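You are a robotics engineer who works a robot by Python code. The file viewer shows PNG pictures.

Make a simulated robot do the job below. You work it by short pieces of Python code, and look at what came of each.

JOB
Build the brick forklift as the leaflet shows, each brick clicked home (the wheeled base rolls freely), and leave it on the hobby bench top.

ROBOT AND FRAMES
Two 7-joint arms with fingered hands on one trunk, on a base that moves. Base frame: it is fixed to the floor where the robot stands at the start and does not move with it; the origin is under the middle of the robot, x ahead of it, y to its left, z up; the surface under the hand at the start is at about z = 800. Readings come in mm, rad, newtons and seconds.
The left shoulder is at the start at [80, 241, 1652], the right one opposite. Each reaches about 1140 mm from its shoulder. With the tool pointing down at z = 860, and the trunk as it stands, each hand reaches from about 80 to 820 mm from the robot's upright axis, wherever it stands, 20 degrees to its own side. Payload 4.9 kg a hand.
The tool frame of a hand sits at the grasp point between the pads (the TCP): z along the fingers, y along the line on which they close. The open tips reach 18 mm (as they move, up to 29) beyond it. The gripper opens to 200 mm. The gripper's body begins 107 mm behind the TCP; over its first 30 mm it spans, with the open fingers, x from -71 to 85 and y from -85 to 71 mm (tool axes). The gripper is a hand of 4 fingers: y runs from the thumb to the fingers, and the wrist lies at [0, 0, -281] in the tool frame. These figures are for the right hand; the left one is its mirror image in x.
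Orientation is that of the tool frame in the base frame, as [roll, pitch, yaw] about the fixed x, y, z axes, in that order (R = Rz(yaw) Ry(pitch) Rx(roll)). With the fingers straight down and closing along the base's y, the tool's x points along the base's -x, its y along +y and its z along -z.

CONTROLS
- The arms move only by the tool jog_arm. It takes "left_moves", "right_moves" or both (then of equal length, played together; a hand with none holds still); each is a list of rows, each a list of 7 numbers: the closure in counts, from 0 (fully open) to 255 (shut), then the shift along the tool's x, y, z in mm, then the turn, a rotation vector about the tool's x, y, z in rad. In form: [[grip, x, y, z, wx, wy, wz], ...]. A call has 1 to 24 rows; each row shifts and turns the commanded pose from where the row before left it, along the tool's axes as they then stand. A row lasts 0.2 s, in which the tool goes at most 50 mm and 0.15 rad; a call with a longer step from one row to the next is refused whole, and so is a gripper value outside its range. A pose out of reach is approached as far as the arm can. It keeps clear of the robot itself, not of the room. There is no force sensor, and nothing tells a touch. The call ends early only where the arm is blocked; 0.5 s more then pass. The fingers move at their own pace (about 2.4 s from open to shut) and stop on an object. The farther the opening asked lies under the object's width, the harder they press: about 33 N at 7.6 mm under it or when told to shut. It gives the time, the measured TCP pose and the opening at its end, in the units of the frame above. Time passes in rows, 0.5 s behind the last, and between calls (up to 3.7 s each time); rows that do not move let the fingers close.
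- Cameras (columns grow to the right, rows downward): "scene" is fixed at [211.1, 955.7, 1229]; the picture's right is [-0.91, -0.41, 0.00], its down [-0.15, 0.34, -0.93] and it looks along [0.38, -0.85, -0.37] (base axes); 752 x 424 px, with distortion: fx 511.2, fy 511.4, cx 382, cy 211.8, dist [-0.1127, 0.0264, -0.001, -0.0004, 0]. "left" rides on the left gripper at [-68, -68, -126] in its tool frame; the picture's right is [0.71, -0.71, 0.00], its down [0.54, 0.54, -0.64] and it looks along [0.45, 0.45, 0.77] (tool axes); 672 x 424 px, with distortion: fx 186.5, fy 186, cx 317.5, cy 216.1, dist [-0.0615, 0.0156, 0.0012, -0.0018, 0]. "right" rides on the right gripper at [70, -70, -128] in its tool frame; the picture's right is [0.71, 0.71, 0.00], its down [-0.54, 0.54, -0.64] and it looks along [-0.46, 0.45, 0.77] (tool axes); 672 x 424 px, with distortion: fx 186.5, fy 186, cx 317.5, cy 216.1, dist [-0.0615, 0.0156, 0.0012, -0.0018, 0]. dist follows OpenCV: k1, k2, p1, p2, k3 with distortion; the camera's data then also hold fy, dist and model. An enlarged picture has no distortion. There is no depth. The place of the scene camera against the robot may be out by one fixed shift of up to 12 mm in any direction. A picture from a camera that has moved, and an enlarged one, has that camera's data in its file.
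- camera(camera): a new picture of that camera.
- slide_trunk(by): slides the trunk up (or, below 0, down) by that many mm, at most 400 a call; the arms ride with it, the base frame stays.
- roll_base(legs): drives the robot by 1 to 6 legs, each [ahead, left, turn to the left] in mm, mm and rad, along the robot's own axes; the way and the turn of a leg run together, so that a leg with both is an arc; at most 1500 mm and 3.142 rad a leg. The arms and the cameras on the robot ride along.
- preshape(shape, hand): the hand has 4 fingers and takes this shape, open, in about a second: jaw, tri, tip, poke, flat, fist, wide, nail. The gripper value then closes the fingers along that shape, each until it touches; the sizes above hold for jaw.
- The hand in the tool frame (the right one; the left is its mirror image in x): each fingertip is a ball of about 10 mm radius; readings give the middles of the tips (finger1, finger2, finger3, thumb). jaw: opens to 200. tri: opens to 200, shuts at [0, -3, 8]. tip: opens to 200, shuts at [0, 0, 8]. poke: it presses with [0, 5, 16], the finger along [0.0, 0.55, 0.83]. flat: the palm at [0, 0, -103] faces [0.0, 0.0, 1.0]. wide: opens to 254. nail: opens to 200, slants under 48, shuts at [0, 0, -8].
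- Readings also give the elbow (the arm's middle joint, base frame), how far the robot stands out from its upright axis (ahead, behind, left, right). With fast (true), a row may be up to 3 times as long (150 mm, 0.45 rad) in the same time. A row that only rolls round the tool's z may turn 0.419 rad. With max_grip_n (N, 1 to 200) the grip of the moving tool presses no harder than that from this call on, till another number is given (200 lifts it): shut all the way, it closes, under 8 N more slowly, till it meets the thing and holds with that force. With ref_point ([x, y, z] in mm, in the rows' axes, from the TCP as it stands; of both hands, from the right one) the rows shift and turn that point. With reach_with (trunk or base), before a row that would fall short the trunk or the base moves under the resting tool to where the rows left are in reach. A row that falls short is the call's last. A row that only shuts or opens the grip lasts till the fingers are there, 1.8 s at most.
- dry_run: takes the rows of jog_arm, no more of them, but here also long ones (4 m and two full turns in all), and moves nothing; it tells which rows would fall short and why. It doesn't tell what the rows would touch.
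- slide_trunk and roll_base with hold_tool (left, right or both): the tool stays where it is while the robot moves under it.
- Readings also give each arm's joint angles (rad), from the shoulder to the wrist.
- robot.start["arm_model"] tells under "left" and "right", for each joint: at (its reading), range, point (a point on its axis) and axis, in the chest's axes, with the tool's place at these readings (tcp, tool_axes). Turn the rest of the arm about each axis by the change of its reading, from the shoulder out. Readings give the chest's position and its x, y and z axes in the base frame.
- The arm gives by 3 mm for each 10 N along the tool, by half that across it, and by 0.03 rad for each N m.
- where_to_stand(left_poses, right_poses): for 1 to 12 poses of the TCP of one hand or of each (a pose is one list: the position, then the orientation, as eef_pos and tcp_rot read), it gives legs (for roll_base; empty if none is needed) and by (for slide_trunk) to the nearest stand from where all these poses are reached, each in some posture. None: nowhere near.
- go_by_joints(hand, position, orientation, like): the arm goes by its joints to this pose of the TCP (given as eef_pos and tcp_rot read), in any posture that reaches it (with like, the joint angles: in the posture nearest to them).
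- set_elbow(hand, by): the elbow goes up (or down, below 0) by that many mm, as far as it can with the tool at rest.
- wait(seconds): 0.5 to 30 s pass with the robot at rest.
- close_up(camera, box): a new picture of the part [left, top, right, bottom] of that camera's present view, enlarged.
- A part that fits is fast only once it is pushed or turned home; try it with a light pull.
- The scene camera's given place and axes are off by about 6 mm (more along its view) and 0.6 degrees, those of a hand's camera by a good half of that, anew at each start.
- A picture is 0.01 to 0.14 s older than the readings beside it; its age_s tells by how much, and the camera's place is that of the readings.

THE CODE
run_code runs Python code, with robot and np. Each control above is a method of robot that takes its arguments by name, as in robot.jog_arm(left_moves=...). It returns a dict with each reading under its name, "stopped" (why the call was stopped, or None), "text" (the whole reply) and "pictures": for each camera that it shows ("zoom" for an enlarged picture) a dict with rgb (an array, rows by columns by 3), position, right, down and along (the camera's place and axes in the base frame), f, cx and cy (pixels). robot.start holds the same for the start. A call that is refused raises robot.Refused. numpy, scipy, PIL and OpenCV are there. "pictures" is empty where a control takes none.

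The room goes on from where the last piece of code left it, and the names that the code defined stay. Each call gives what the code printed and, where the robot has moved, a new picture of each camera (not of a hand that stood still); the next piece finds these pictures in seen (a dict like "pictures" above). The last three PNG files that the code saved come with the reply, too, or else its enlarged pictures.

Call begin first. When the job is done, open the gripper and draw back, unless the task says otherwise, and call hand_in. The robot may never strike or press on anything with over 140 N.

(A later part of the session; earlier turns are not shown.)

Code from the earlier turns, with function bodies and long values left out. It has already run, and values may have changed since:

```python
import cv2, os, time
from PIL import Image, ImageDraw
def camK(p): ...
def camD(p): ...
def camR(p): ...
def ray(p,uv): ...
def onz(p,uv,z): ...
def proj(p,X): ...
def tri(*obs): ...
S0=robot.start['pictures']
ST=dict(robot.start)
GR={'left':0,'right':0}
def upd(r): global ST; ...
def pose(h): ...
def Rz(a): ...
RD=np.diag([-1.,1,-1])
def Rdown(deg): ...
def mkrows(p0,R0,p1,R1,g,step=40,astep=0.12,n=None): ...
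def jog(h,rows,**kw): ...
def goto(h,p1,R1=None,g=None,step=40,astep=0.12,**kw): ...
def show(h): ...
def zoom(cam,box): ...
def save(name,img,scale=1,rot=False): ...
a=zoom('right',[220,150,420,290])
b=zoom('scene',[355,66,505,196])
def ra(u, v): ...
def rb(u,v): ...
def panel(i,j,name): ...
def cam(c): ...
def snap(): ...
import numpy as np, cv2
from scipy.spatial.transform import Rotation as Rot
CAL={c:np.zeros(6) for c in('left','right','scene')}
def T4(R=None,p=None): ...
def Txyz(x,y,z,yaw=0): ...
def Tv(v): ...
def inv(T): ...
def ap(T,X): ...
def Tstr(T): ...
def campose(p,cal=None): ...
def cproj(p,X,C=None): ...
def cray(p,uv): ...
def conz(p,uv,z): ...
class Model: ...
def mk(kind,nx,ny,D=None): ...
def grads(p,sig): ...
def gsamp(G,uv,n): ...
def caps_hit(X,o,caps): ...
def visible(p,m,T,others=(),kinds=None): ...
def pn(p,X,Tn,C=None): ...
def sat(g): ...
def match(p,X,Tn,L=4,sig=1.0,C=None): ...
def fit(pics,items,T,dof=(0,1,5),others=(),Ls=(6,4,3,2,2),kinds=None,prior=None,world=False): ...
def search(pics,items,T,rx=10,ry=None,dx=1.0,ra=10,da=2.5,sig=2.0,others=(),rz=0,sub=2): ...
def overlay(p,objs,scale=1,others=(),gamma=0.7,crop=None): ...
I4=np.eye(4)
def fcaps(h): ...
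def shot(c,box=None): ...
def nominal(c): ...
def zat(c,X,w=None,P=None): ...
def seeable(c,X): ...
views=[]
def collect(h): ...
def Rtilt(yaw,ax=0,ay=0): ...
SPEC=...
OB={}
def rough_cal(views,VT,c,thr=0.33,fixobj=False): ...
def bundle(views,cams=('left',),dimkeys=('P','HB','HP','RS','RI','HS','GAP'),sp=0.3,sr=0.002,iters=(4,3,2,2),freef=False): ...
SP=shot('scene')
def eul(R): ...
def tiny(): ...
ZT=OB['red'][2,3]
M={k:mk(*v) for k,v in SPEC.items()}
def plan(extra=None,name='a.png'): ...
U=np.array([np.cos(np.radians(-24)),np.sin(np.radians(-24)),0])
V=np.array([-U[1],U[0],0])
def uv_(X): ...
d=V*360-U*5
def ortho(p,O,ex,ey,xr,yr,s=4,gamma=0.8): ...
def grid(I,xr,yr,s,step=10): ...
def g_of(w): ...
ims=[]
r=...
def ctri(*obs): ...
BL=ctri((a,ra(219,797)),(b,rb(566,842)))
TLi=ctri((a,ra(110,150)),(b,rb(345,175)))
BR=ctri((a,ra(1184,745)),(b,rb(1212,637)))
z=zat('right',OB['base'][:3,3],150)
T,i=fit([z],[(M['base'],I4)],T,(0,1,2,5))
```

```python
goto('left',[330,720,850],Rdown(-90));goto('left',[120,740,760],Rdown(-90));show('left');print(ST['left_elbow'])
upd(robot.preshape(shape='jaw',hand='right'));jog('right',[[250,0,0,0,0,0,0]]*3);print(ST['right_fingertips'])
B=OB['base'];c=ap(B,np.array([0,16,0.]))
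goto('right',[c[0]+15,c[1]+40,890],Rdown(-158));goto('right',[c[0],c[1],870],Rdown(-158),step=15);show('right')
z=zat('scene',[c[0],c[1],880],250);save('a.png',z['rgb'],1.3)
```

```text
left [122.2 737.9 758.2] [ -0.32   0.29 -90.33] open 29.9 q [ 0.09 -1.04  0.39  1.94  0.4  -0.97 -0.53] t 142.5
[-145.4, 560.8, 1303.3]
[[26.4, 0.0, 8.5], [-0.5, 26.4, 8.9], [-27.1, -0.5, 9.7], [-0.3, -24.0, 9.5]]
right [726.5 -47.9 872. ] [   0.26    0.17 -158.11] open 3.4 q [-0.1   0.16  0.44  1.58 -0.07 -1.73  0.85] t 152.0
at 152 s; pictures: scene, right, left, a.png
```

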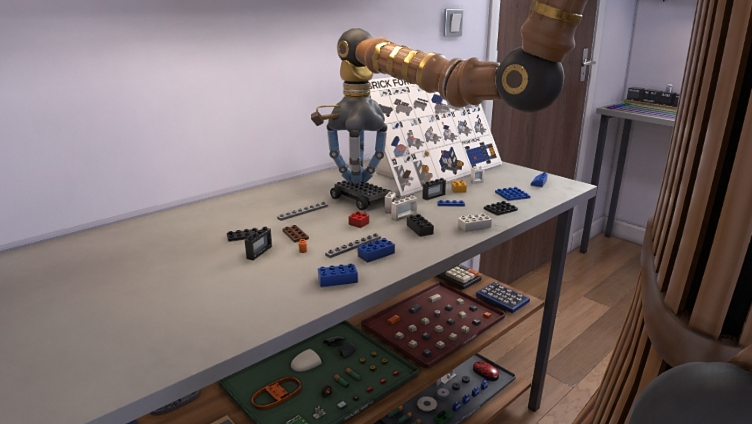

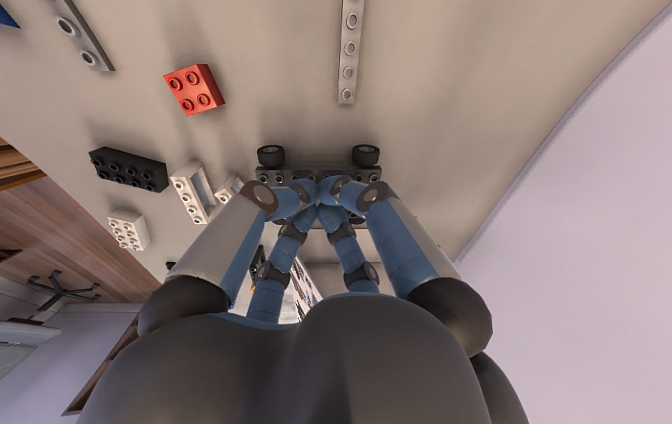

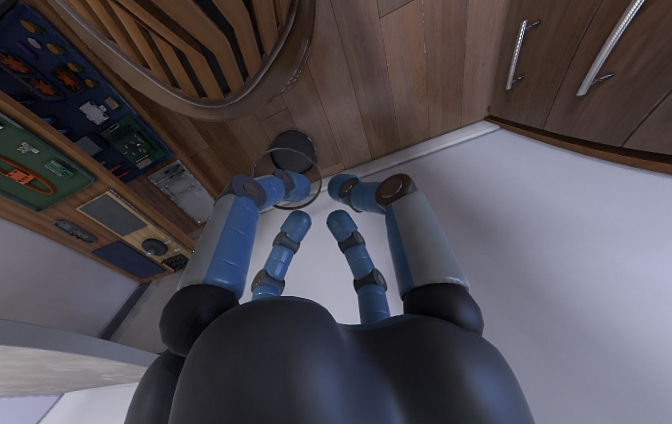

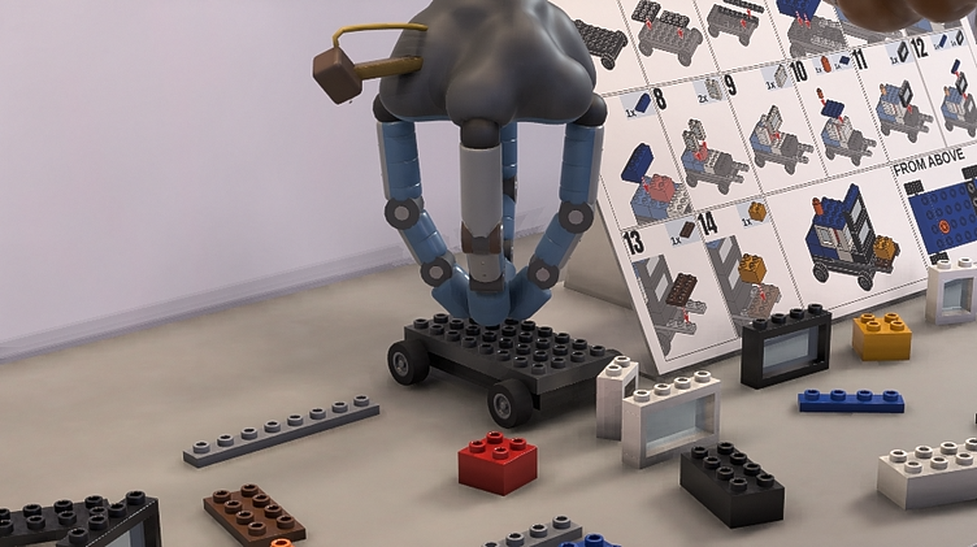

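```python
def rel(h,d,n=1,g=None,rot=None,**kw):
    p,R=pose(h);R1=R if rot is None else Rot.from_rotvec(rot).as_matrix()@R
    return jog(h,mkrows(p,R,p+np.array(d,float),R1,GR[h] if g is None else g,n=n),**kw)
def toolT(p): 
    return T4(p['tR'],p['tp'])
def campos_in(Tobj,p): return inv(Tobj)@campose(p)
def meas():
    z=zat('right',OB['base'][:3,3]+V*20,170)
    T,i=fit([z],[(M['base'],I4)],OB['base'],(0,1,2,3,4,5),Ls=(8,6,4,3,2))
    C=campose(z);Ct=OB['base']@inv(T)@C
    print('read',z['tp'],'cam read',C[:3,3],'base seen',Tstr(T),round(i['sc'],2),np.array(ST['right_fingertips'])[:,2]);return z,T
meas()
for dz in [0,-3,-3,-3,-2,-2,-2]:
    rel('right',[0,0,dz]);z,T=meas()
save('a.png',overlay(z,[(M['base'],T)],1.3))
```

```text
read [726.5 -47.9 872. ] cam read [ 764.79   45.72 1006.26] base seen [721.31 -60.19 834.78] yaw -22.82 tiltY 0.07 tiltX 0.69 0.34 [8.5 7.8 9.  8.7]
read [726.4 -47.4 872.2] cam read [ 763.68   45.03 1005.56] base seen [720.33 -61.03 833.83] yaw -22.89 tiltY 0.07 tiltX 0.48 0.36 [8.5 7.8 9.  8.7]
read [726.9 -48.3 867.4] cam read [ 763.59   44.33 1002.15] base seen [720.21 -61.42 834.78] yaw -22.81 tiltY -0.13 tiltX 0.01 0.34 [8.5 7.8 9.  8.7]
read [726.  -48.3 865.2] cam read [764.29  44.63 998.35] base seen [721.22 -61.59 832.96] yaw -22.74 tiltY -0.20 tiltX 0.95 0.34 [8.5 7.8 9.  8.7]
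read [726.2 -49.2 862.4] cam read [764.59  45.33 995.25] base seen [720.57 -61.16 833.00] yaw -22.97 tiltY 0.01 tiltX 0.85 0.32 [8.5 7.8 9.  8.7]
read [726.9 -48.5 860.8] cam read [764.49  44.53 993.85] base seen [721.27 -61.63 833.82] yaw -22.80 tiltY -0.09 tiltX -0.01 0.37 [8.5 7.8 9.  8.7]
read [725.7 -48.4 858.9] cam read [764.79  44.93 992.25] base seen [721.33 -61.49 834.10] yaw -22.88 tiltY 0.07 tiltX -0.10 0.36 [8.5 7.8 9.  8.7]
read [727.2 -48.1 857.4] cam read [763.59  45.23 991.05] base seen [720.03 -61.38 834.43] yaw -22.51 tiltY -0.59 tiltX 0.07 0.36 [8.5 7.8 9.  8.7]
at 156 s; pictures: scene, right, a.png
```

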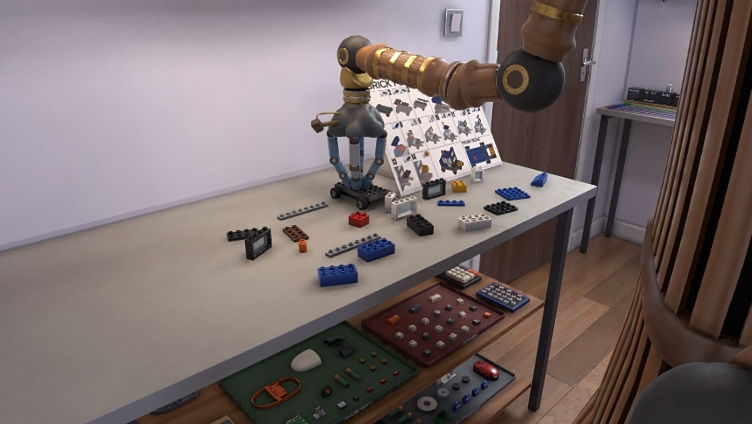

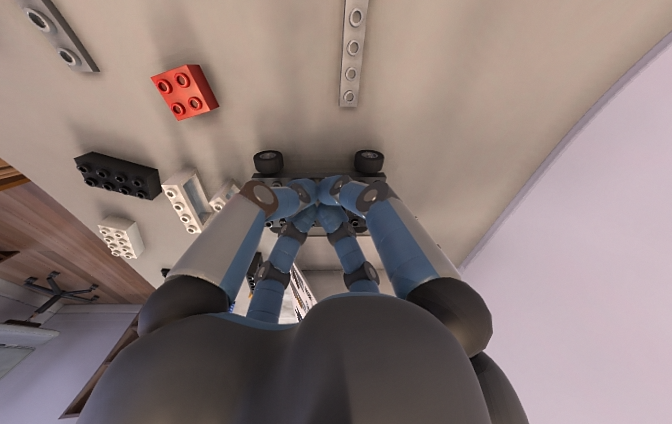

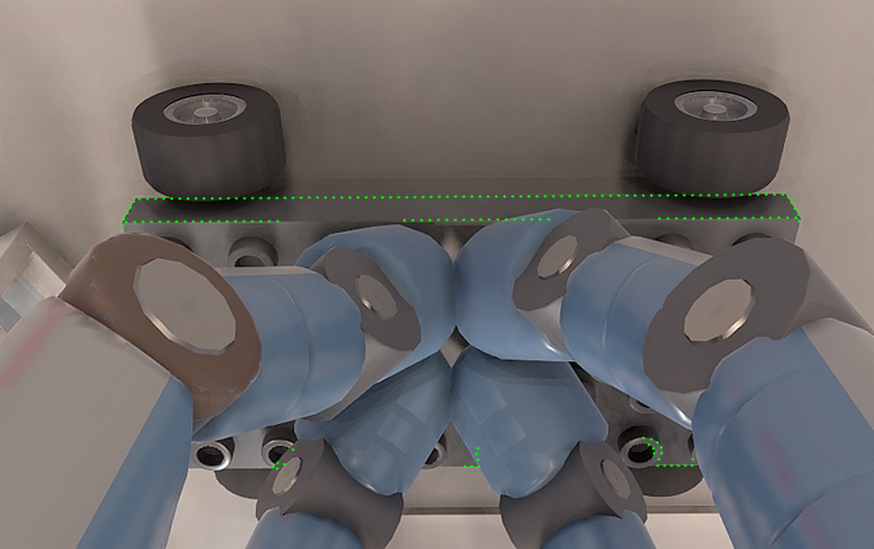

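```python
rel('right',[0,0,-1.5]);z,T=meas()
ax=OB['base'][:3,0].copy()
rel('right',ax*20,n=6);show('right')
def scenefit(k,rx=5,dof=(0,1,5),w=None):
    z=zat('scene',OB[k][:3,3],w);z['caps']=fcaps('right')+fcaps('left')
    T,s=search([z],[(M[k],I4)],OB[k],rx,ry=5,dx=1,ra=2,da=1,sub=5)
    T,i=fit([z],[(M[k],I4)],T,dof);print(k,Tstr(T),round(i['sc'],2));return z,T
OB['base']=OB['base']@Txyz(20,0,0)
z,T=scenefit('base',7);save('a.png',overlay(z,[(M['base'],T)],1.3))
```

```text
read [726.9 -48.5 857.1] cam read [763.28  44.73 990.76] base seen [720.43 -61.51 834.60] yaw -22.71 tiltY -0.22 tiltX 0.02 0.38 [8.5 7.8 9.  8.7]
right [744.9 -54.5 856.3] [   0.38    0.11 -158.11] open 2.9 q [-0.08  0.21  0.44  1.49 -0.09 -1.68  0.83] t 158.2
base [739.81 -69.00 834.54] yaw -22.82 tiltY 0.00 tiltX 0.00 0.31
at 158 s; pictures: scene, right, a.png
```

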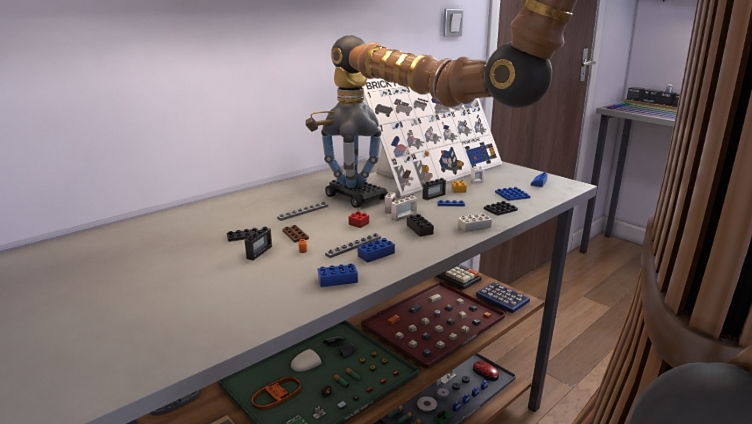

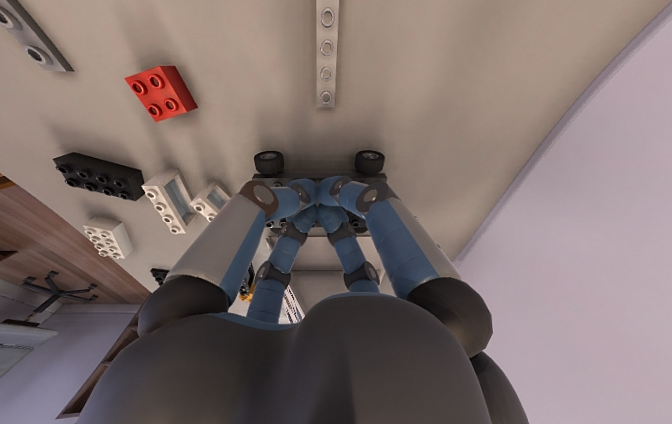

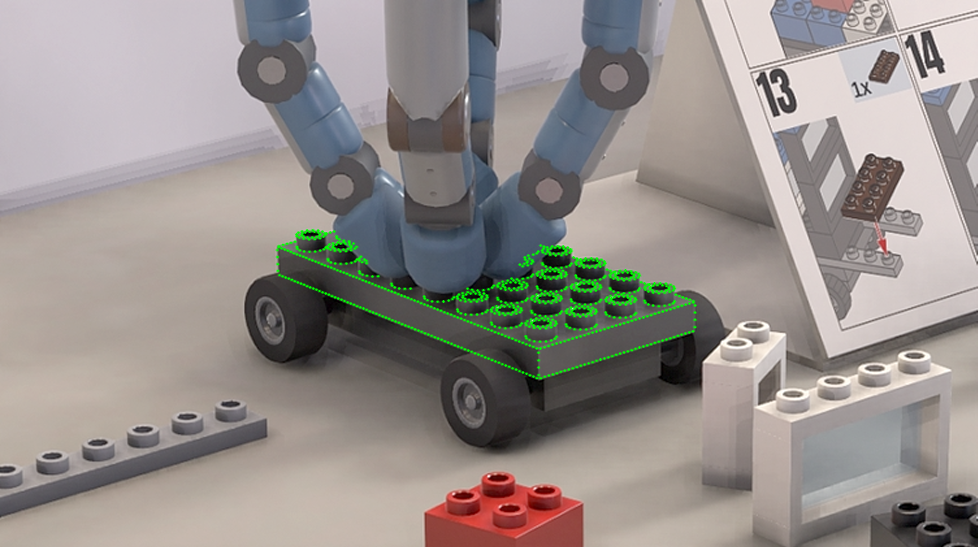

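```python
OB['base']=T
PR=shot('right')
z=shot('right',[440,110,600,280]);save('a.png',z['rgb'])
for uv in [(463,258),(520,190),(600,90),(660,35)]: print(uv_(conz(PR,uv,ZT)))
for uv in [(0,250),(200,198),(378,157)]: print(uv_(conz(SP,uv,ZT)))
print(uv_(T[:3,3]))
```

```text
[951.41 105.67]
[953.44 241.51]
[944.96 341.83]
[946.41 369.47]
[935.63 961.23]
[952.08 528.11]
[942.11 -40.74]
[703.92 237.87]
at 158 s; pictures: a.png
```

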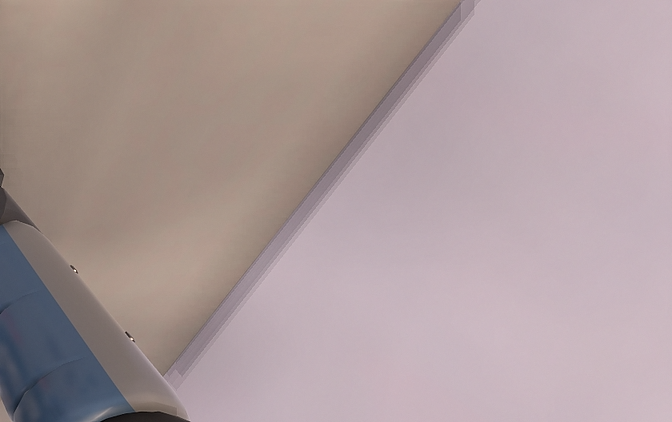

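```python
rel('right',ax*60,n=14);OB['base']=OB['base']@Txyz(60,0,0)
rel('right',[0,0,6],n=3);rel('right',[0,0,22],n=2)
CMD={}
def sync(h,gain=1.0):
    p,R=pose(h);Tm=T4(R,p)
    if h not in CMD or gain>=1: CMD[h]=Tm;return
    D=inv(CMD[h])@Tm;v=np.r_[D[:3,3],Rot.from_matrix(D[:3,:3]).as_rotvec()]
    if np.linalg.norm(v[:3])>4 or np.linalg.norm(v[3:])>0.02: print('!! off',h,v);gain=1
    CMD[h]=CMD[h]@Tv(v*gain)
def mv(h,T1,g=None,step=40,astep=0.13,n=None,gain=0.3,hold=0,**kw):
    T0=CMD[h];g=GR[h] if g is None else g
    rows=mkrows(T0[:3,3],T0[:3,:3],T1[:3,3],T1[:3,:3],g,step,astep,n)+[[g,0,0,0,0,0,0]]*hold
    r=jog(h,rows,**kw);CMD[h]=T1.copy()
    if r['stopped']: sync(h);raise RuntimeError('stopped: '+str(r['stopped']))
    if gain: sync(h,gain)
    return r
def mvp(h,p,R=None,**kw): return mv(h,T4(CMD[h][:3,:3] if R is None else R,p),**kw)
def mvd(h,d,**kw): return mv(h,T4(None,d)@CMD[h],**kw)
def grip(h,w,rows=2,**kw):
    g=min(255,max(0,g_of(w)));jog(h,[[g,0,0,0,0,0,0]]*rows,**kw)
    print('grip',w,'->',ST[h+'_opening'],ST[h+'_fingertips'][1],ST[h+'_fingertips'][3])
def shape(h,s): upd(robot.preshape(shape=s,hand=h));GR[h]=255 if s in('poke','fist') else 0
sync('right');sync('left')
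mvd('right',V*130-U*20+[0,0,30]);mvp('right',CMD['right'][:3,3],Rdown(157.1));shape('right','tip');grip('right',76)
z,T=scenefit('base',7);OB['base']=T
z=zat('right',T[:3,3],170);T,i=fit([z],[(M['base'],I4)],T,(0,1,2,5),Ls=(8,6,4,3,2));print(Tstr(T),i);OB['base']=T
save('a.png',overlay(z,[(M['base'],T)],1.))
```

```text
grip 76 -> 75.3 [0.2, 47.4, 8.3] [-0.6, -47.8, 8.0]
base [794.49 -92.20 834.54] yaw -22.80 tiltY 0.00 tiltX 0.00 0.34
[794.27 -91.62 833.79] yaw -22.81 tiltY 0.00 tiltX 0.00 {'n': 924, 'inl': 0.9817133455448076, 'sc': 0.42896770787118105, 'sd': array([0.11, 0.4 , 0.42, 0.1 ])}
at 170 s; pictures: scene, right, a.png
```

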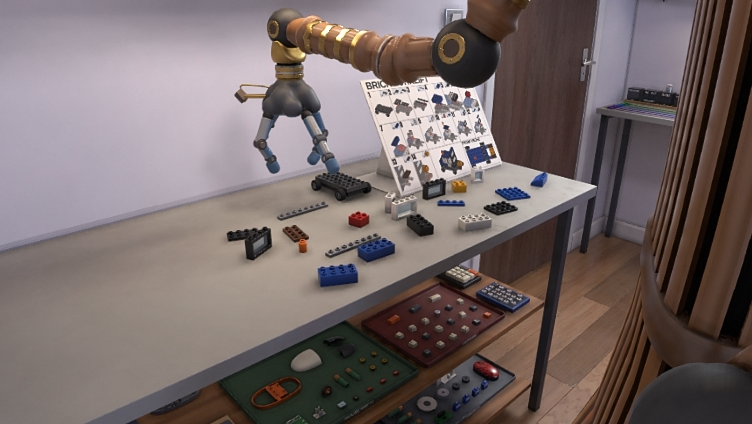

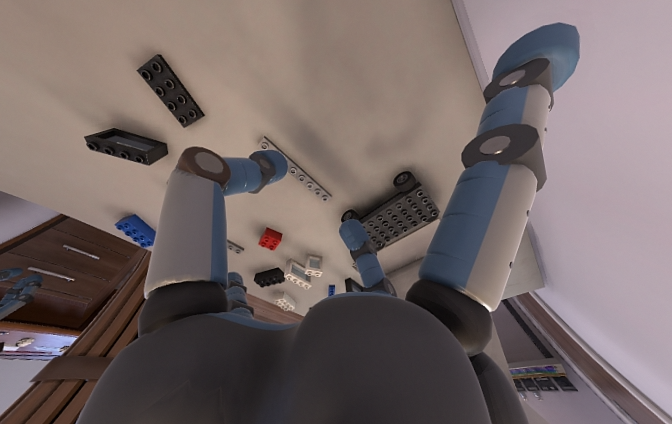

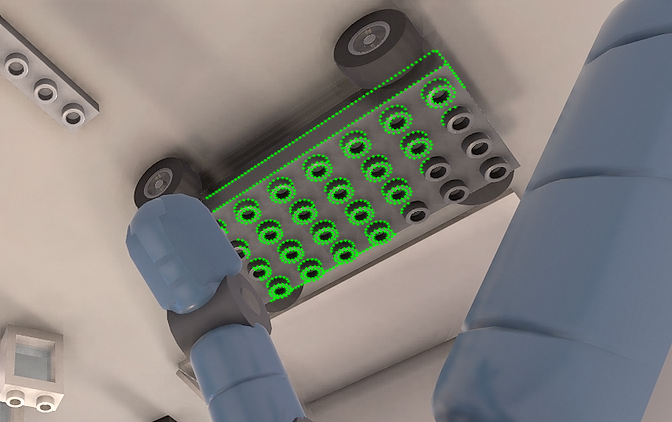

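```python
Rg=Rtilt(157.2,0,-4);B=OB['base']
def tipmid(R,c): return np.array(c,float)-R[:,2]*8
c=np.array([B[0,3],B[1,3],829.5])
mvp('right',tipmid(Rg,c+V*90+[0,0,28]),Rg)
mvp('right',tipmid(Rg,c+[0,0,28]),step=15);show('right')
mvp('right',tipmid(Rg,c+[0,0,12]),step=6)
z=zat('right',c,170);T,i=fit([z],[(M['base'],I4)],B,(0,1,2,5),Ls=(8,6,4,3,2));print(Tstr(T),Tstr(inv(toolT(z))@T))
z2=zat('scene',c+[0,0,70],200)
save('a.png',np.hstack([overlay(z,[(M['base'],T)],1.)[:420],z2['rgb'][:420]]))
```

```text
right [795.4 -92.2 864.7] [  0.03  -3.84 157.2 ] open 75.3 q [-0.07  0.43  0.59  1.25 -0.24 -1.68  1.48] t 172.6
[795.30 -91.08 835.29] yaw -22.85 tiltY 0.00 tiltX 0.00 [1.43 0.11 13.84] yaw 0.11 tiltY 3.95 tiltX 179.97
at 174 s; pictures: scene, right, a.png
```

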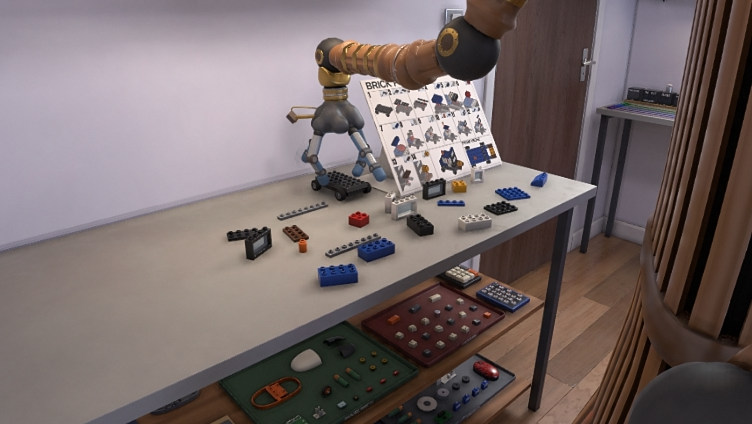

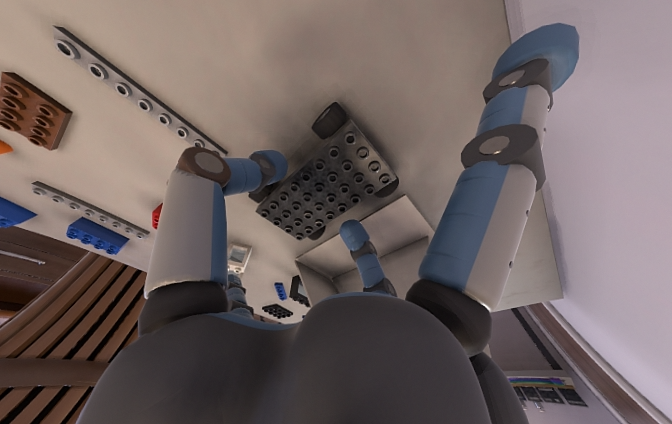

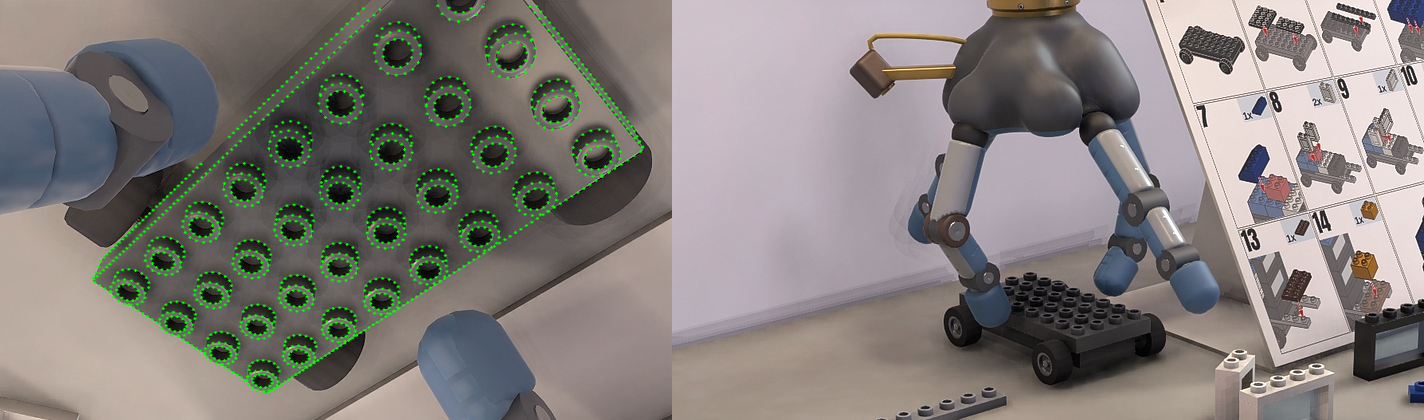

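```python
mvp('right',tipmid(Rg,c+[0.7,0,0]),step=5)
grip('right',0,rows=4,max_grip_n=15)
def inhand(k,T0,w=170,h='right',Ls=(8,6,4,3,2),dof=(0,1,2,3,4,5),others=()):
    z=zat(h,T0[:3,3]+[0,0,M[k].H/2],w);T,i=fit([z],[(M[k],I4)],T0,dof,Ls=Ls,others=others)
    print(k,Tstr(T),'| in tool',Tstr(T4(RD)@inv(toolT(z))@T),round(i['sc'],2));return z,T
z,T=inhand('base',B)
mvd('right',[0,0,16],step=5)
z,T=inhand('base',T4(None,[0,0,16])@T)
print(ST['right_opening'],ST['right_fingertips'])
z2=zat('scene',c+[0,0,30],150)
save('a.png',np.hstack([overlay(z,[(M['base'],T)],1.)[:420],z2['rgb'][:420]]))
```

```text
grip 0 -> 59.2 [0.2, 39.6, 8.0] [0.2, -36.7, 7.8]
base [794.14 -92.58 833.96] yaw -22.95 tiltY 0.13 tiltX 0.40 | in tool [1.42 1.10 -3.75] yaw 179.62 tiltY -3.65 tiltX 0.51 0.42
base [793.10 -92.53 850.06] yaw -22.82 tiltY 0.06 tiltX 0.48 | in tool [0.72 2.25 -2.69] yaw 179.75 tiltY -3.72 tiltX 0.53 0.43
59.2 [[116.4, -0.1, 5.8], [0.2, 39.6, 8.0], [-116.4, -0.3, 5.4], [0.2, -36.7, 7.8]]
at 178 s; pictures: scene, right, a.png
```

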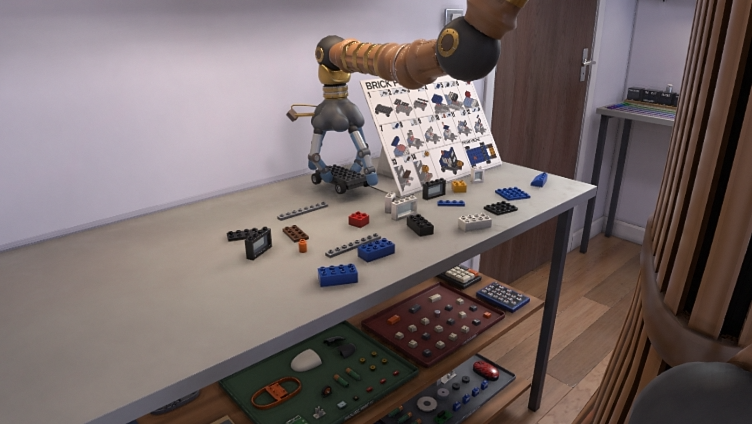

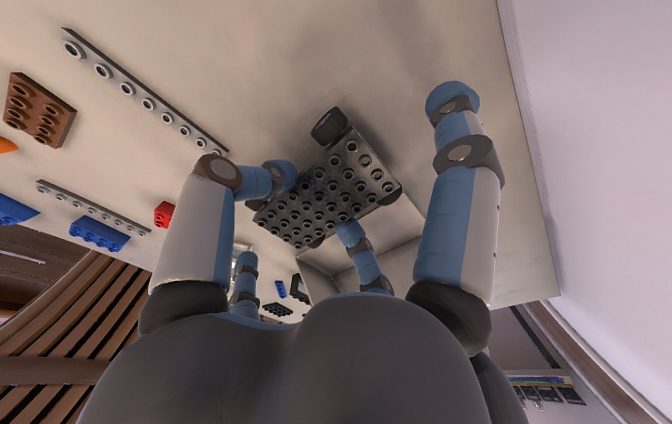

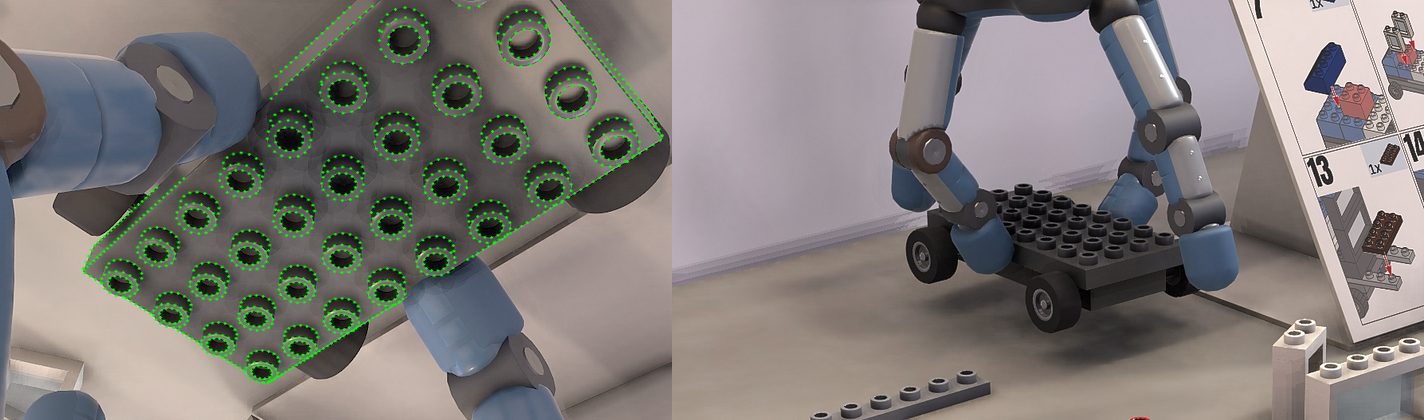

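```python
HB_=inv(CMD['right'])@T   # base in tool
mvd('right',V*110+[0,0,15],step=20);mvd('right',V*60-U*60+[0,0,50],step=25)
site=U*520+V*730
Tb=Txyz(site[0],site[1],834.3,66)
mv('right',T4(None,[0,0,70])@Tb@inv(HB_),step=30,astep=0.1);show('right')
mv('right',T4(None,[0,0,8])@Tb@inv(HB_),step=15)
z,T=inhand('base',CMD['right']@HB_)
mv('right',Tb@inv(HB_),step=2)
z,T=inhand('base',CMD['right']@HB_)
grip('right',80,rows=4);print(ST['right_fingertips'])
z,T=inhand('base',T)
mvd('right',[0,0,40],step=10)
z,T=inhand('base',T);OB['base']=T
z2,T2=scenefit('base',3,(0,1,2,5))
save('a.png',np.hstack([overlay(z,[(M['base'],T)],1.)[:420],overlay(z2,[(M['base'],T2)])[:420]]))
```

```text
right [771.4 457.5 907.1] [   0.32   -3.67 -114.  ] open 59.3 q [-0.67  0.51  0.13  1.15 -0.1  -1.71  0.97] t 185.0
base [771.95 457.11 844.46] yaw 65.83 tiltY 0.13 tiltX -0.28 | in tool [-0.68 0.27 -3.31] yaw 179.92 tiltY -3.65 tiltX 0.05 0.42
base [771.40 456.74 834.24] yaw 65.17 tiltY 0.72 tiltX -0.06 | in tool [0.18 1.82 -4.29] yaw 179.14 tiltY -2.94 tiltX 0.31 0.21
grip 80 -> 79.1 [0.5, 50.5, 7.5] [-0.2, -50.1, 8.7]
[[144.6, -0.1, -12.7], [0.5, 50.5, 7.5], [-142.4, 0.5, -9.3], [-0.2, -50.1, 8.7]]
base [770.90 458.81 834.72] yaw 65.78 tiltY -0.11 tiltX 0.10 | in tool [-1.68 -0.01 -3.78] yaw 179.75 tiltY -3.77 tiltX 0.43 0.41
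base [769.59 457.80 833.96] yaw 65.75 tiltY -0.03 tiltX 0.23 | in tool [-1.51 -1.53 -44.33] yaw 179.72 tiltY -3.69 tiltX 0.57 0.42
base [772.31 458.49 835.49] yaw 65.84 tiltY -0.03 tiltX 0.23 0.41
at 191 s; pictures: scene, right, a.png
```

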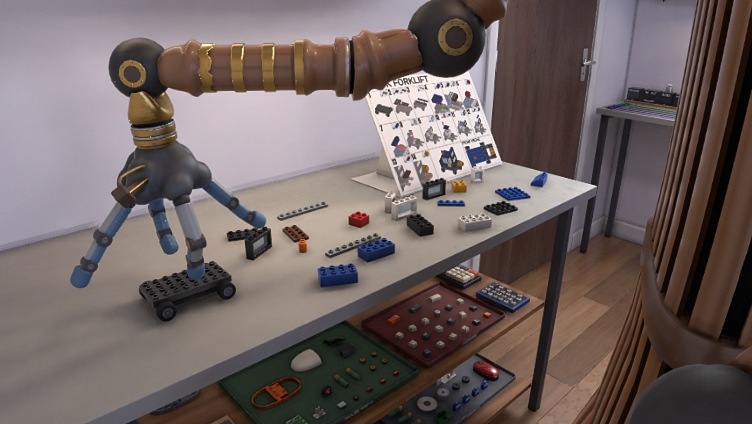

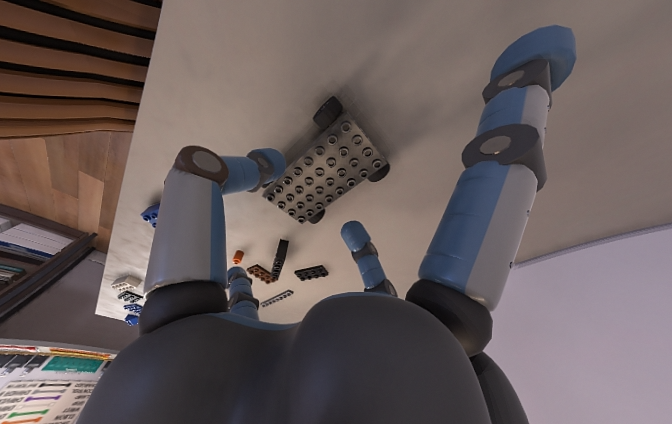

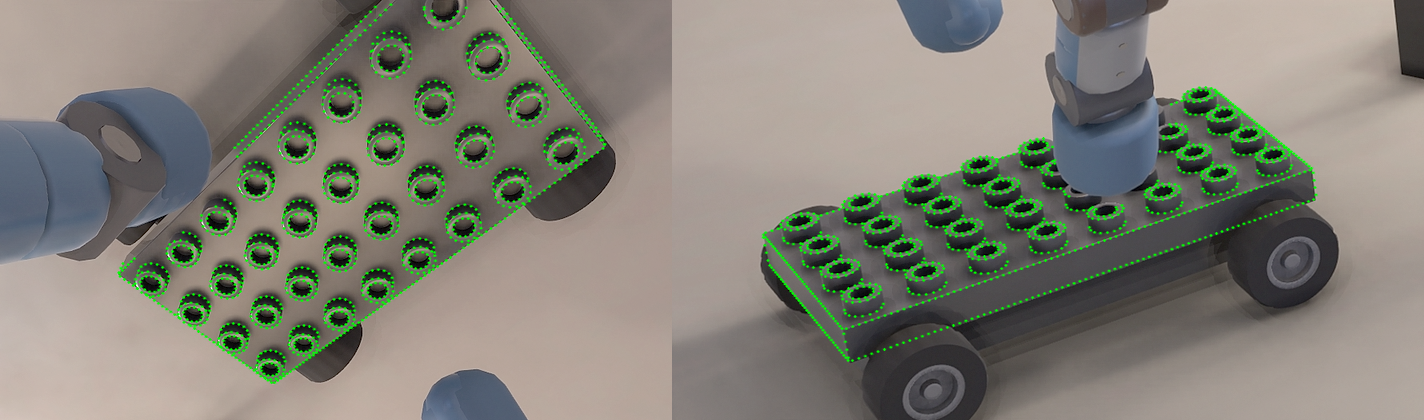

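```python
src2=r'''
MSAMP={'left':[],'right':[]}
def mount_sample(h,P):
    P=dict(P);P['cam']=h;p,R=pose(h);P['tR']=R
    MSAMP[h].append(inv(T4(R,p))@campose(P))
def meanT(Ts): return T4(Rot.from_matrix([T[:3,:3] for T in Ts]).mean().as_matrix(),np.mean([T[:3,3] for T in Ts],0))
_main={}
def mainpic(h):
    key=(h,ST['time'])
    if key not in _main:
        _main.clear() if len(_main)>6 else None
        _main[key]=cam(h);mount_sample(h,_main[key])
    return _main[key]
CAL['F']=np.zeros(6)
def fing_pts(tips,h):
    out=[]
    for t in np.array(tips,float):
        r=np.hypot(t[0],t[1]);d=np.array([t[0],t[1],0])/max(r,1e-6);z=np.array([0,0,1.])
        k2r=np.interp(r,[7,17,26,40,48,110,116,146],[23,32,40,53,59,111,116,135]);k1r=np.interp(r,[7,17,26,40,48,110,116,146],[52,58,66,77,82,102,104,110])
        k2z=np.interp(r,[17,48,110,116,146],[-15,-17,-20,-22,-38]);k1z=np.interp(r,[17,48,110,146],[-48,-53,-64,-72])
        ch=[t,d*k2r+z*k2z,d*k1r+z*k1z,d*57+z*-113]
        pts=[(t,10.5)]
        for a,b,n,r0,r1 in zip(ch[:-1],ch[1:],(6,8,10),(10.5,12,12.5),(13,12,13)):
            for s in np.arange(1,n+1)/n: pts.append((a+(b-a)*s,min(r1,r0+(r1-r0)*s*2)))
        out.append(pts)
    return out
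def fcaps(h,T=None,pad=1.0):
    T=CMD[h] if T is None else T
    caps=[(ap(T,c),r+pad) for f in fing_pts(ST[h+'_fingertips'],h) for c,r in f]
    return caps+[(ap(T,np.array([0,0,-150.])),55)]
def hz(h,X,w=None,T=None):
    """zoom of hand camera at world point X, posed by the commanded tool pose"""
    P=mainpic(h);T=CMD[h] if T is None else T;C=T@MOUNT[h]
    Q=dict(P);Q.update(cam='F',position=C[:3,3],right=C[:3,0],down=C[:3,1],along=C[:3,2])
    uv=cproj(Q,np.array(X,float))[0];H,W=P['rgb'].shape[:2];w=w or W/6;hh=w*H/W
    l=np.clip(uv[0]-w/2,0,W-w);t=np.clip(uv[1]-hh/2,0,H-hh)
    z=dict(zoom(h,[l,t,l+w,t+hh]));Rr=C[:3,:3]@camR(P)@camR(z).T
    z.update(cam='F',position=C[:3,3],right=Rr[:,0],down=Rr[:,1],along=Rr[:,2],caps=fcaps(h,T),T=T.copy())
    return z
def sz(X,w=None):
    z=zat('scene',X,w);z['caps']=fcaps('right',pad=3)+fcaps('left',pad=3);return z
def boxdist(P,k,T):
    m=M[k];q=ap(inv(T),P);a=np.array([m.nx*8,m.ny*8]);z0,z1=(-32,4.3) if k=='base' else (0,m.H+4.3)
    d=np.c_[np.maximum(abs(q[:,:2])-a,0),np.maximum(np.maximum(q[:,2]-z1,z0-q[:,2]),0)]
    return np.linalg.norm(d,axis=1)
def clear(T,w,skip=(),h='right',spare=((146,-13),(131,-2),(116,6)),thr=12,objs=None):
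    res={}
    for sr,szz in spare:
        F=fing_pts([[sr,0,szz],[0,w/2+10,8],[-sr,0,szz],[0,-w/2-10,8]],h)
        for nm,f in zip(('s+','f','s-','t'),F):
            P=ap(T,np.array([c for c,r in f]));rr=np.array([r for c,r in f])
            for k,To in (objs or OB).items():
                if k in skip: continue
                d=(boxdist(P,k,To)-rr).min();res[nm,k]=min(res.get((nm,k),99),d)
            u,v=P@U,P@V
            if nm[0]=='s':
                d=(np.hypot(np.maximum(358-u,0),P[:,2]-ZT)-rr).min();res[nm,'table']=min(res.get((nm,'table'),99),d)
            dl=np.abs((u-631-(P[:,2]-808)*0.585))*0.863;d=(np.hypot(dl,np.maximum(v-160,0))-rr).min();res[nm,'leaflet']=min(res.get((nm,'leaflet'),99),d)
    return {a+':'+b:round(float(d),1) for (a,b),d in res.items() if d<thr}
PL_,BR_=6.4,19.2
SLOT=dict(blk34=(1,1.5,0,0),blk24p=(5.5,1.5,0,0),grayA=(6.5,0,0,0),grayB=(6.5,3,0,0),blueA=(0.5,1.5,PL_,90),blueB=(2.5,1.5,PL_,90),wht24=(4.5,1.5,PL_,90),blk24=(6.5,1.5,PL_,90),
 red=(2.5,1.5,PL_+BR_,0),slope=(0.5,1.5,PL_+BR_,0),wwinA=(2.5,0,PL_+BR_,0),wwinB=(2.5,3,PL_+BR_,0),wwin4=(5,1.5,PL_+BR_,90),blue44=(3.5,1.5,PL_+3*BR_,0),orange=(2,1,2*PL_+3*BR_,0),
 blkwinA=(7,1.5,PL_+BR_,90),blkwinB=(7,1.5,PL_+3*BR_,90),blue14=(7,1.5,PL_+5*BR_,90),brown=(9.5,1.5,PL_,90),yellow=(9.5,1.5,2*PL_,0))
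def slot(k):
    X,Y,z,a=SLOT[k];return Txyz((X-3.5)*16,(Y-1.5)*16,z+0.3,a)
def vitems(): return [(M['base'],I4)]+[(M[k],slot(k)) for k in BUILT]
def vobjs(Vv=None): return [(m,(VEH if Vv is None else Vv)@T) for m,T in vitems()]
'''
open('vis2.py','w').write(src2);exec(src2)
BUILT=[];VEH=OB['base']@Txyz(0,0,0,180);OB['base']=VEH
for h in('left','right'):
    P=dict(S0[h]);P['cam']=h;R=Rot.from_euler('xyz',robot.start[h+'_tcp_rot']).as_matrix();P['tR']=R
    MSAMP[h].append(inv(T4(R,robot.start[h+'_eef_pos']))@campose(P))
# more samples of the mount while moving toward the first plate
for i in range(10):
    mvd('right',[-12,-22,8],gain=0.3);mainpic('right')
for h in('left','right'):
    pp=[ (p['tR'].T@(campose(p)[:3,3]-p['tp'])) for k,p in views if p['cam']==h];print(h,np.mean(np.unique(np.round(pp,3),axis=0),0))
print(np.array([T[:3,3] for T in MSAMP['right']]).mean(0),np.array([T[:3,3] for T in MSAMP['right']]).std(0),Rot.from_matrix([T[:3,:3] for T in MSAMP['right']]).as_rotvec().std(0))
MOUNT={h:meanT(MSAMP[h]) for h in MSAMP}
def gpose(k,yaw_rel,tilt=0,hgt=10.3,off=(0,0),T=None,tiltx=0):
    T=OB[k] if T is None else T;yaw=np.degrees(np.arctan2(T[1,0],T[0,0]))+yaw_rel
    R=Rtilt(yaw,tiltx,tilt);c=ap(T,np.array([off[0],off[1],hgt]));return T4(R,c-8*R[:,2])
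for yr in(0,180):
  for tl in(-12,-8,0,8,12): print(yr,tl,clear(gpose('blk34',yr,tl),76,('blk34',)))
```

```text
left [ -75.79  -73.5  -135.99]
right [  71.92  -70.81 -134.17]
[  71.61  -71.36 -133.96] [1.37 0.85 0.76] [0. 0. 0.]
0 -12 {}
0 -8 {'s-:yellow': 5.7}
0 0 {'s-:yellow': -7.2, 's-:table': 1.8}
0 8 {'s-:yellow': -12.3, 's-:table': -10.6}
0 12 {'s-:yellow': -13.0, 's-:table': -11.2}
180 -12 {'s+:yellow': -13.0, 's+:table': -11.2}
180 -8 {'s+:yellow': -12.3, 's+:table': -10.6}
180 0 {'s+:yellow': -7.2, 's+:table': 1.8}
180 8 {'s+:yellow': 5.7}
180 12 {}
at 200 s; pictures: scene, right
```

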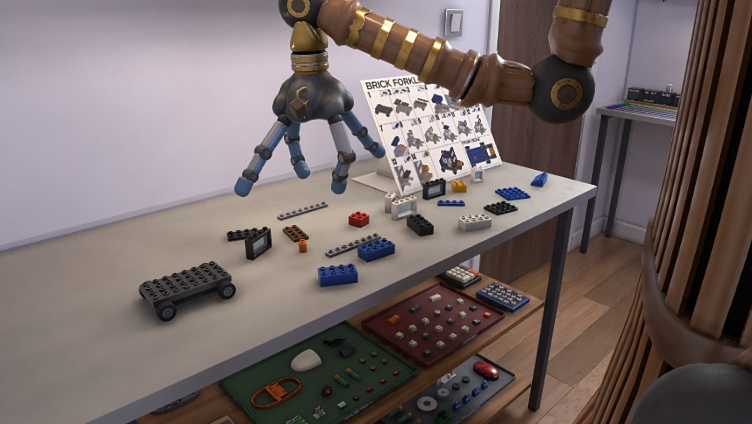

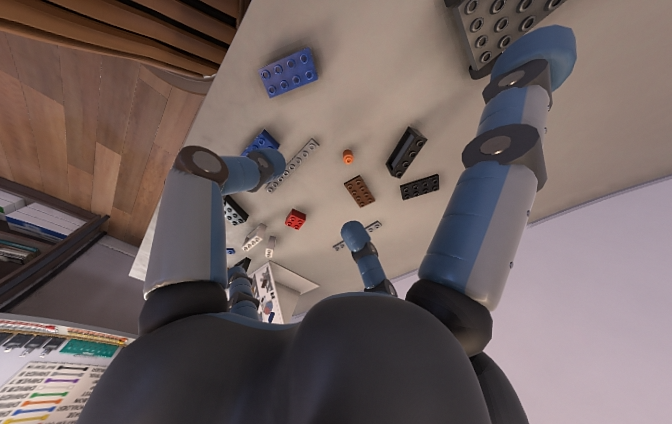

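```python
MOUNT['right'][:3,3]=[71.8,-71.1,-134.1];MOUNT['left'][:3,3]=[-75.8,-73.5,-136]
h='right'
def travel(T1,zmin=930,h='right',step=45):
    T0=CMD[h]
    if T0[2,3]<zmin-1: mvd(h,[0,0,zmin-T0[2,3]],step=25)
    Tm=T1.copy();Tm[2,3]=max(zmin,T1[2,3])
    T0=CMD[h]
    # choose the yaw direction that stays inside the wrist's range (-260..90 deg)
    yw=lambda T:(np.degrees(Rot.from_matrix(T[:3,:3]@RD.T).as_euler('ZYX')[0])+270)%360-270
    d=yw(Tm)-yw(T0)
    if abs(d)>150:
        Tmid=T4(Rdown(yw(T0)+d/2),(T0[:3,3]+Tm[:3,3])/2);mv(h,Tmid,step=step,astep=0.14)
    mv(h,Tm,step=step,astep=0.14)
    if T1[2,3]<Tm[2,3]-0.5: mv(h,T1,step=20)
def look(k,T0=None,dof=(0,1,5),w=None,h='right',others=(),rx=3,quiet=False):
    T0=OB[k] if T0 is None else T0
    z=hz(h,ap(T0,np.array([0,0,M[k].H*0.6])),w or max(112,SPEC[k][1]*22,SPEC[k][2]*30))
    T=T0
    if rx: T,s=search([z],[(M[k],I4)],T0,rx,dx=0.75,ra=0,sub=4,others=others,sig=1.5)
    T,i=fit([z],[(M[k],I4)],T,dof,Ls=(8,6,4,3,2),others=others)
    if not quiet:print(k,Tstr(T),'| tool',Tstr(inv(CMD[h]@T4(RD))@T),round(i['sc'],2))
    return z,T
k='blk34';G=gpose(k,0,-12)
grip('right',76)
travel(T4(None,[0,0,30])@G);show('right');print(ST['right_elbow'])
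z,T=look(k,dof=(0,1,2,5));OB[k]=T
G=gpose(k,0,-12)
mv(h,T4(None,[0,0,8])@G,step=8);z,T=look(k,dof=(0,1,2,5));OB[k]=T
z2=sz(T[:3,3]+[0,0,20])
save('a.png',np.hstack([overlay(z,[(M[k],T)])[:420],z2['rgb'][:420]]))
```

```text
grip 76 -> 75.9 [0.3, 46.8, 8.8] [-0.1, -47.7, 7.6]
right [ 401.8 -141.8  850. ] [  0.21 -11.92 -34.18] open 76.8 q [-0.55 -0.88  0.62  2.1   0.35 -1.18 -0.93] t 205.2
[-39.9, -93.2, 1250.9]
blk34 [414.70 -146.66 788.74] yaw -35.59 tiltY 0.00 tiltX 0.00 | tool [0.01 2.60 -63.12] yaw -1.51 tiltY 11.97 tiltX -0.37 0.01
!! off right [-0.86 -1.12 -4.04  0.   -0.01 -0.01]
blk34 [417.15 -149.41 785.15] yaw -32.45 tiltY 0.00 tiltX 0.00 | tool [-2.19 0.36 -34.18] yaw 2.81 tiltY 12.47 tiltX 0.75 0.02
at 207 s; pictures: scene, right, a.png
```

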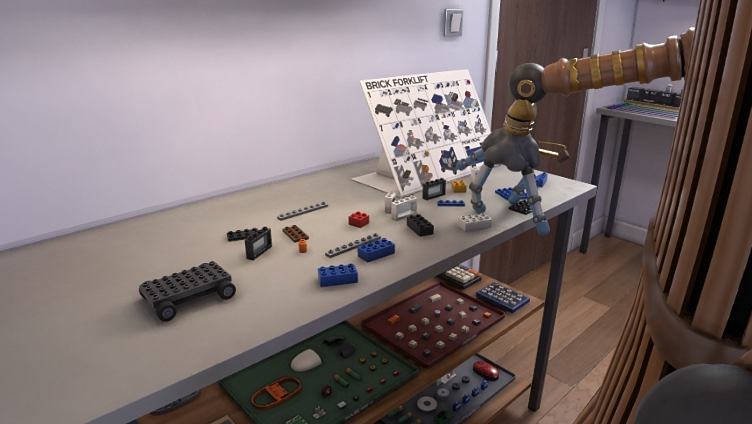

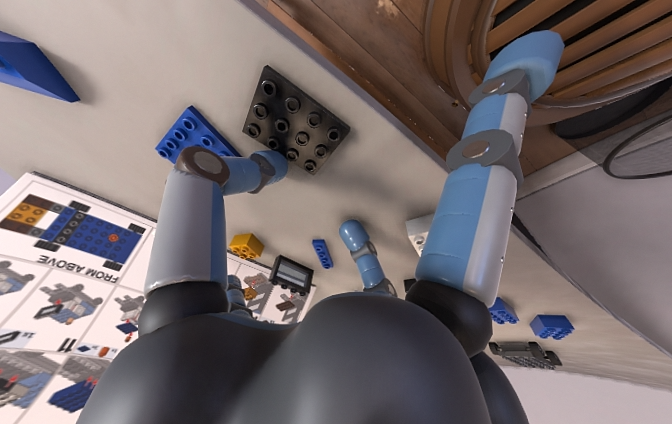

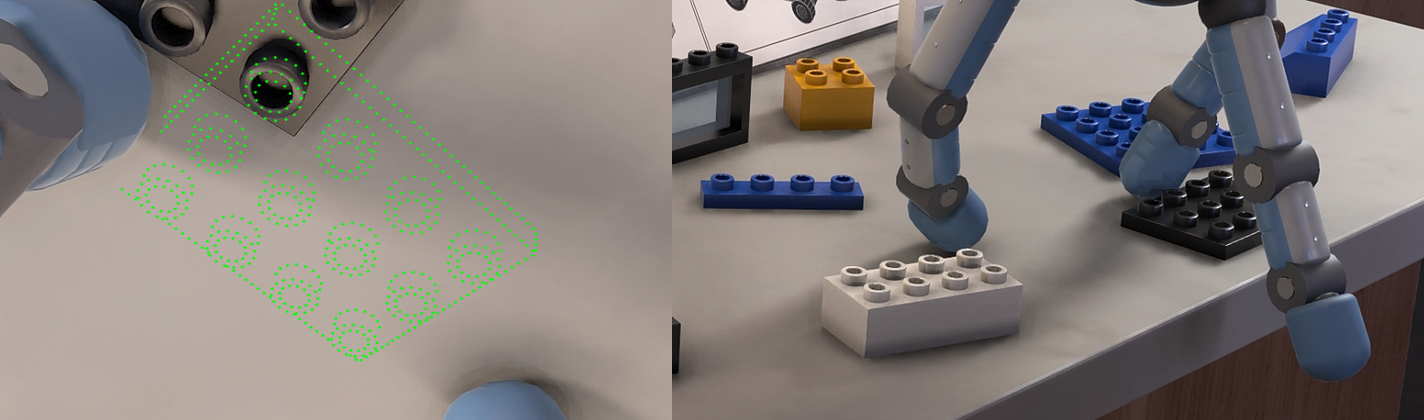

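```python
show('right');print(ST['right_fingertips'])
sync('right');mvd('right',[0,0,45],step=15,gain=1);show('right')
fs=sorted(os.listdir('pics'),key=lambda f:os.path.getmtime('pics/'+f))[-32:];print(fs)
```

```text
right [ 412.7 -146.6  819. ] [ -0.15 -12.49 -35.16] open 78.2 q [-0.56 -0.82  0.62  2.01  0.32 -1.14 -0.92] t 206.9
[[144.1, 0.3, -11.5], [0.8, 47.2, 7.6], [-146.2, 0.4, -13.1], [-0.1, -47.7, 7.6]]
right [ 414.5 -145.7  861.3] [ -0.09 -12.38 -35.21] open 75.1 q [-0.56 -0.86  0.65  2.12  0.35 -1.22 -0.92] t 207.9
['162_zoom.png', '210_zoom.png', '279_zoom.png', '336_right.png', '198_zoom.png', '085_zoom.png', '318_scene.json', '245_left.png', '161_zoom.json', '019_zoom.png', '209_zoom.png', '213_zoom.png', '144_zoom.png', '146_zoom.png', '264_zoom.json', '015_zoom.png', '124_zoom.png', '178_zoom.png', '240_zoom.json', '001_scene.json', '259_left.png', '259_scene.json', '305_right.png', '000_right.json', '125_zoom.json', '008_right.png', '298_scene.json', '086_zoom.png', '149_zoom.png', '131_zoom.json', '031_zoom.png', '123_zoom.png']
at 208 s; pictures: scene, right
```

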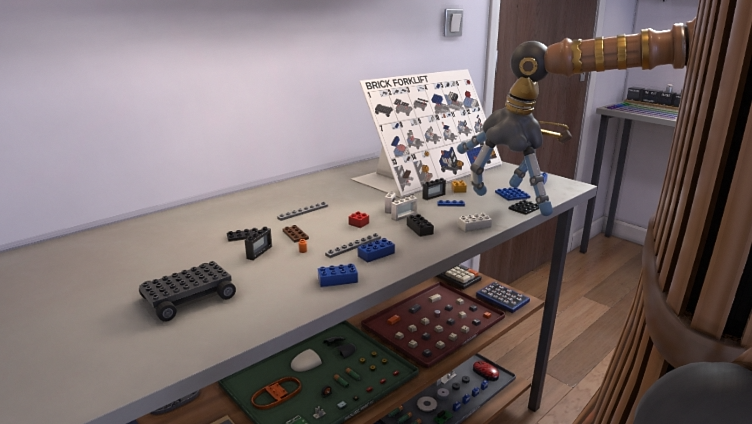

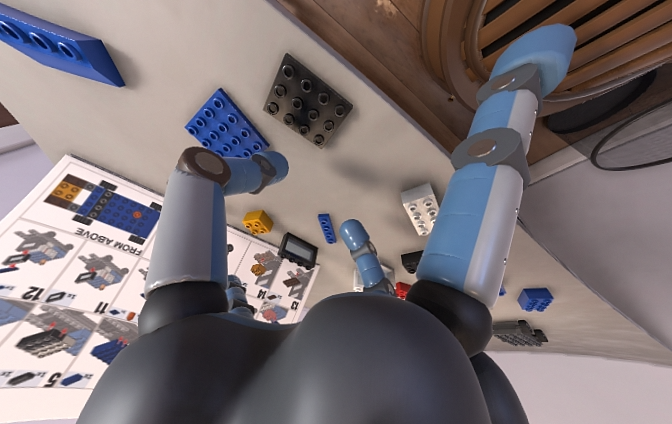

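```python
fs=sorted(f for f in os.listdir('pics') if f.endswith('png'))[-16:];print(fs)
ims=[]
for f in fs:
    im=Image.open('pics/'+f).convert('RGB').resize((336,212));ImageDraw.Draw(im).text((3,3),f,fill='red');ims.append(np.array(im))
save('a.png',np.vstack([np.hstack(ims[i:i+4]) for i in range(0,16,4)]))
```

```text
['336_right.png', '338_right.png', '339_left.png', '339_right.png', '339_scene.png', '343_right.png', '344_zoom.png', '346_right.png', '347_zoom.png', '348_zoom.png', '349_left.png', '349_right.png', '349_scene.png', '351_left.png', '351_right.png', '351_scene.png']
at 208 s; pictures: a.png
```

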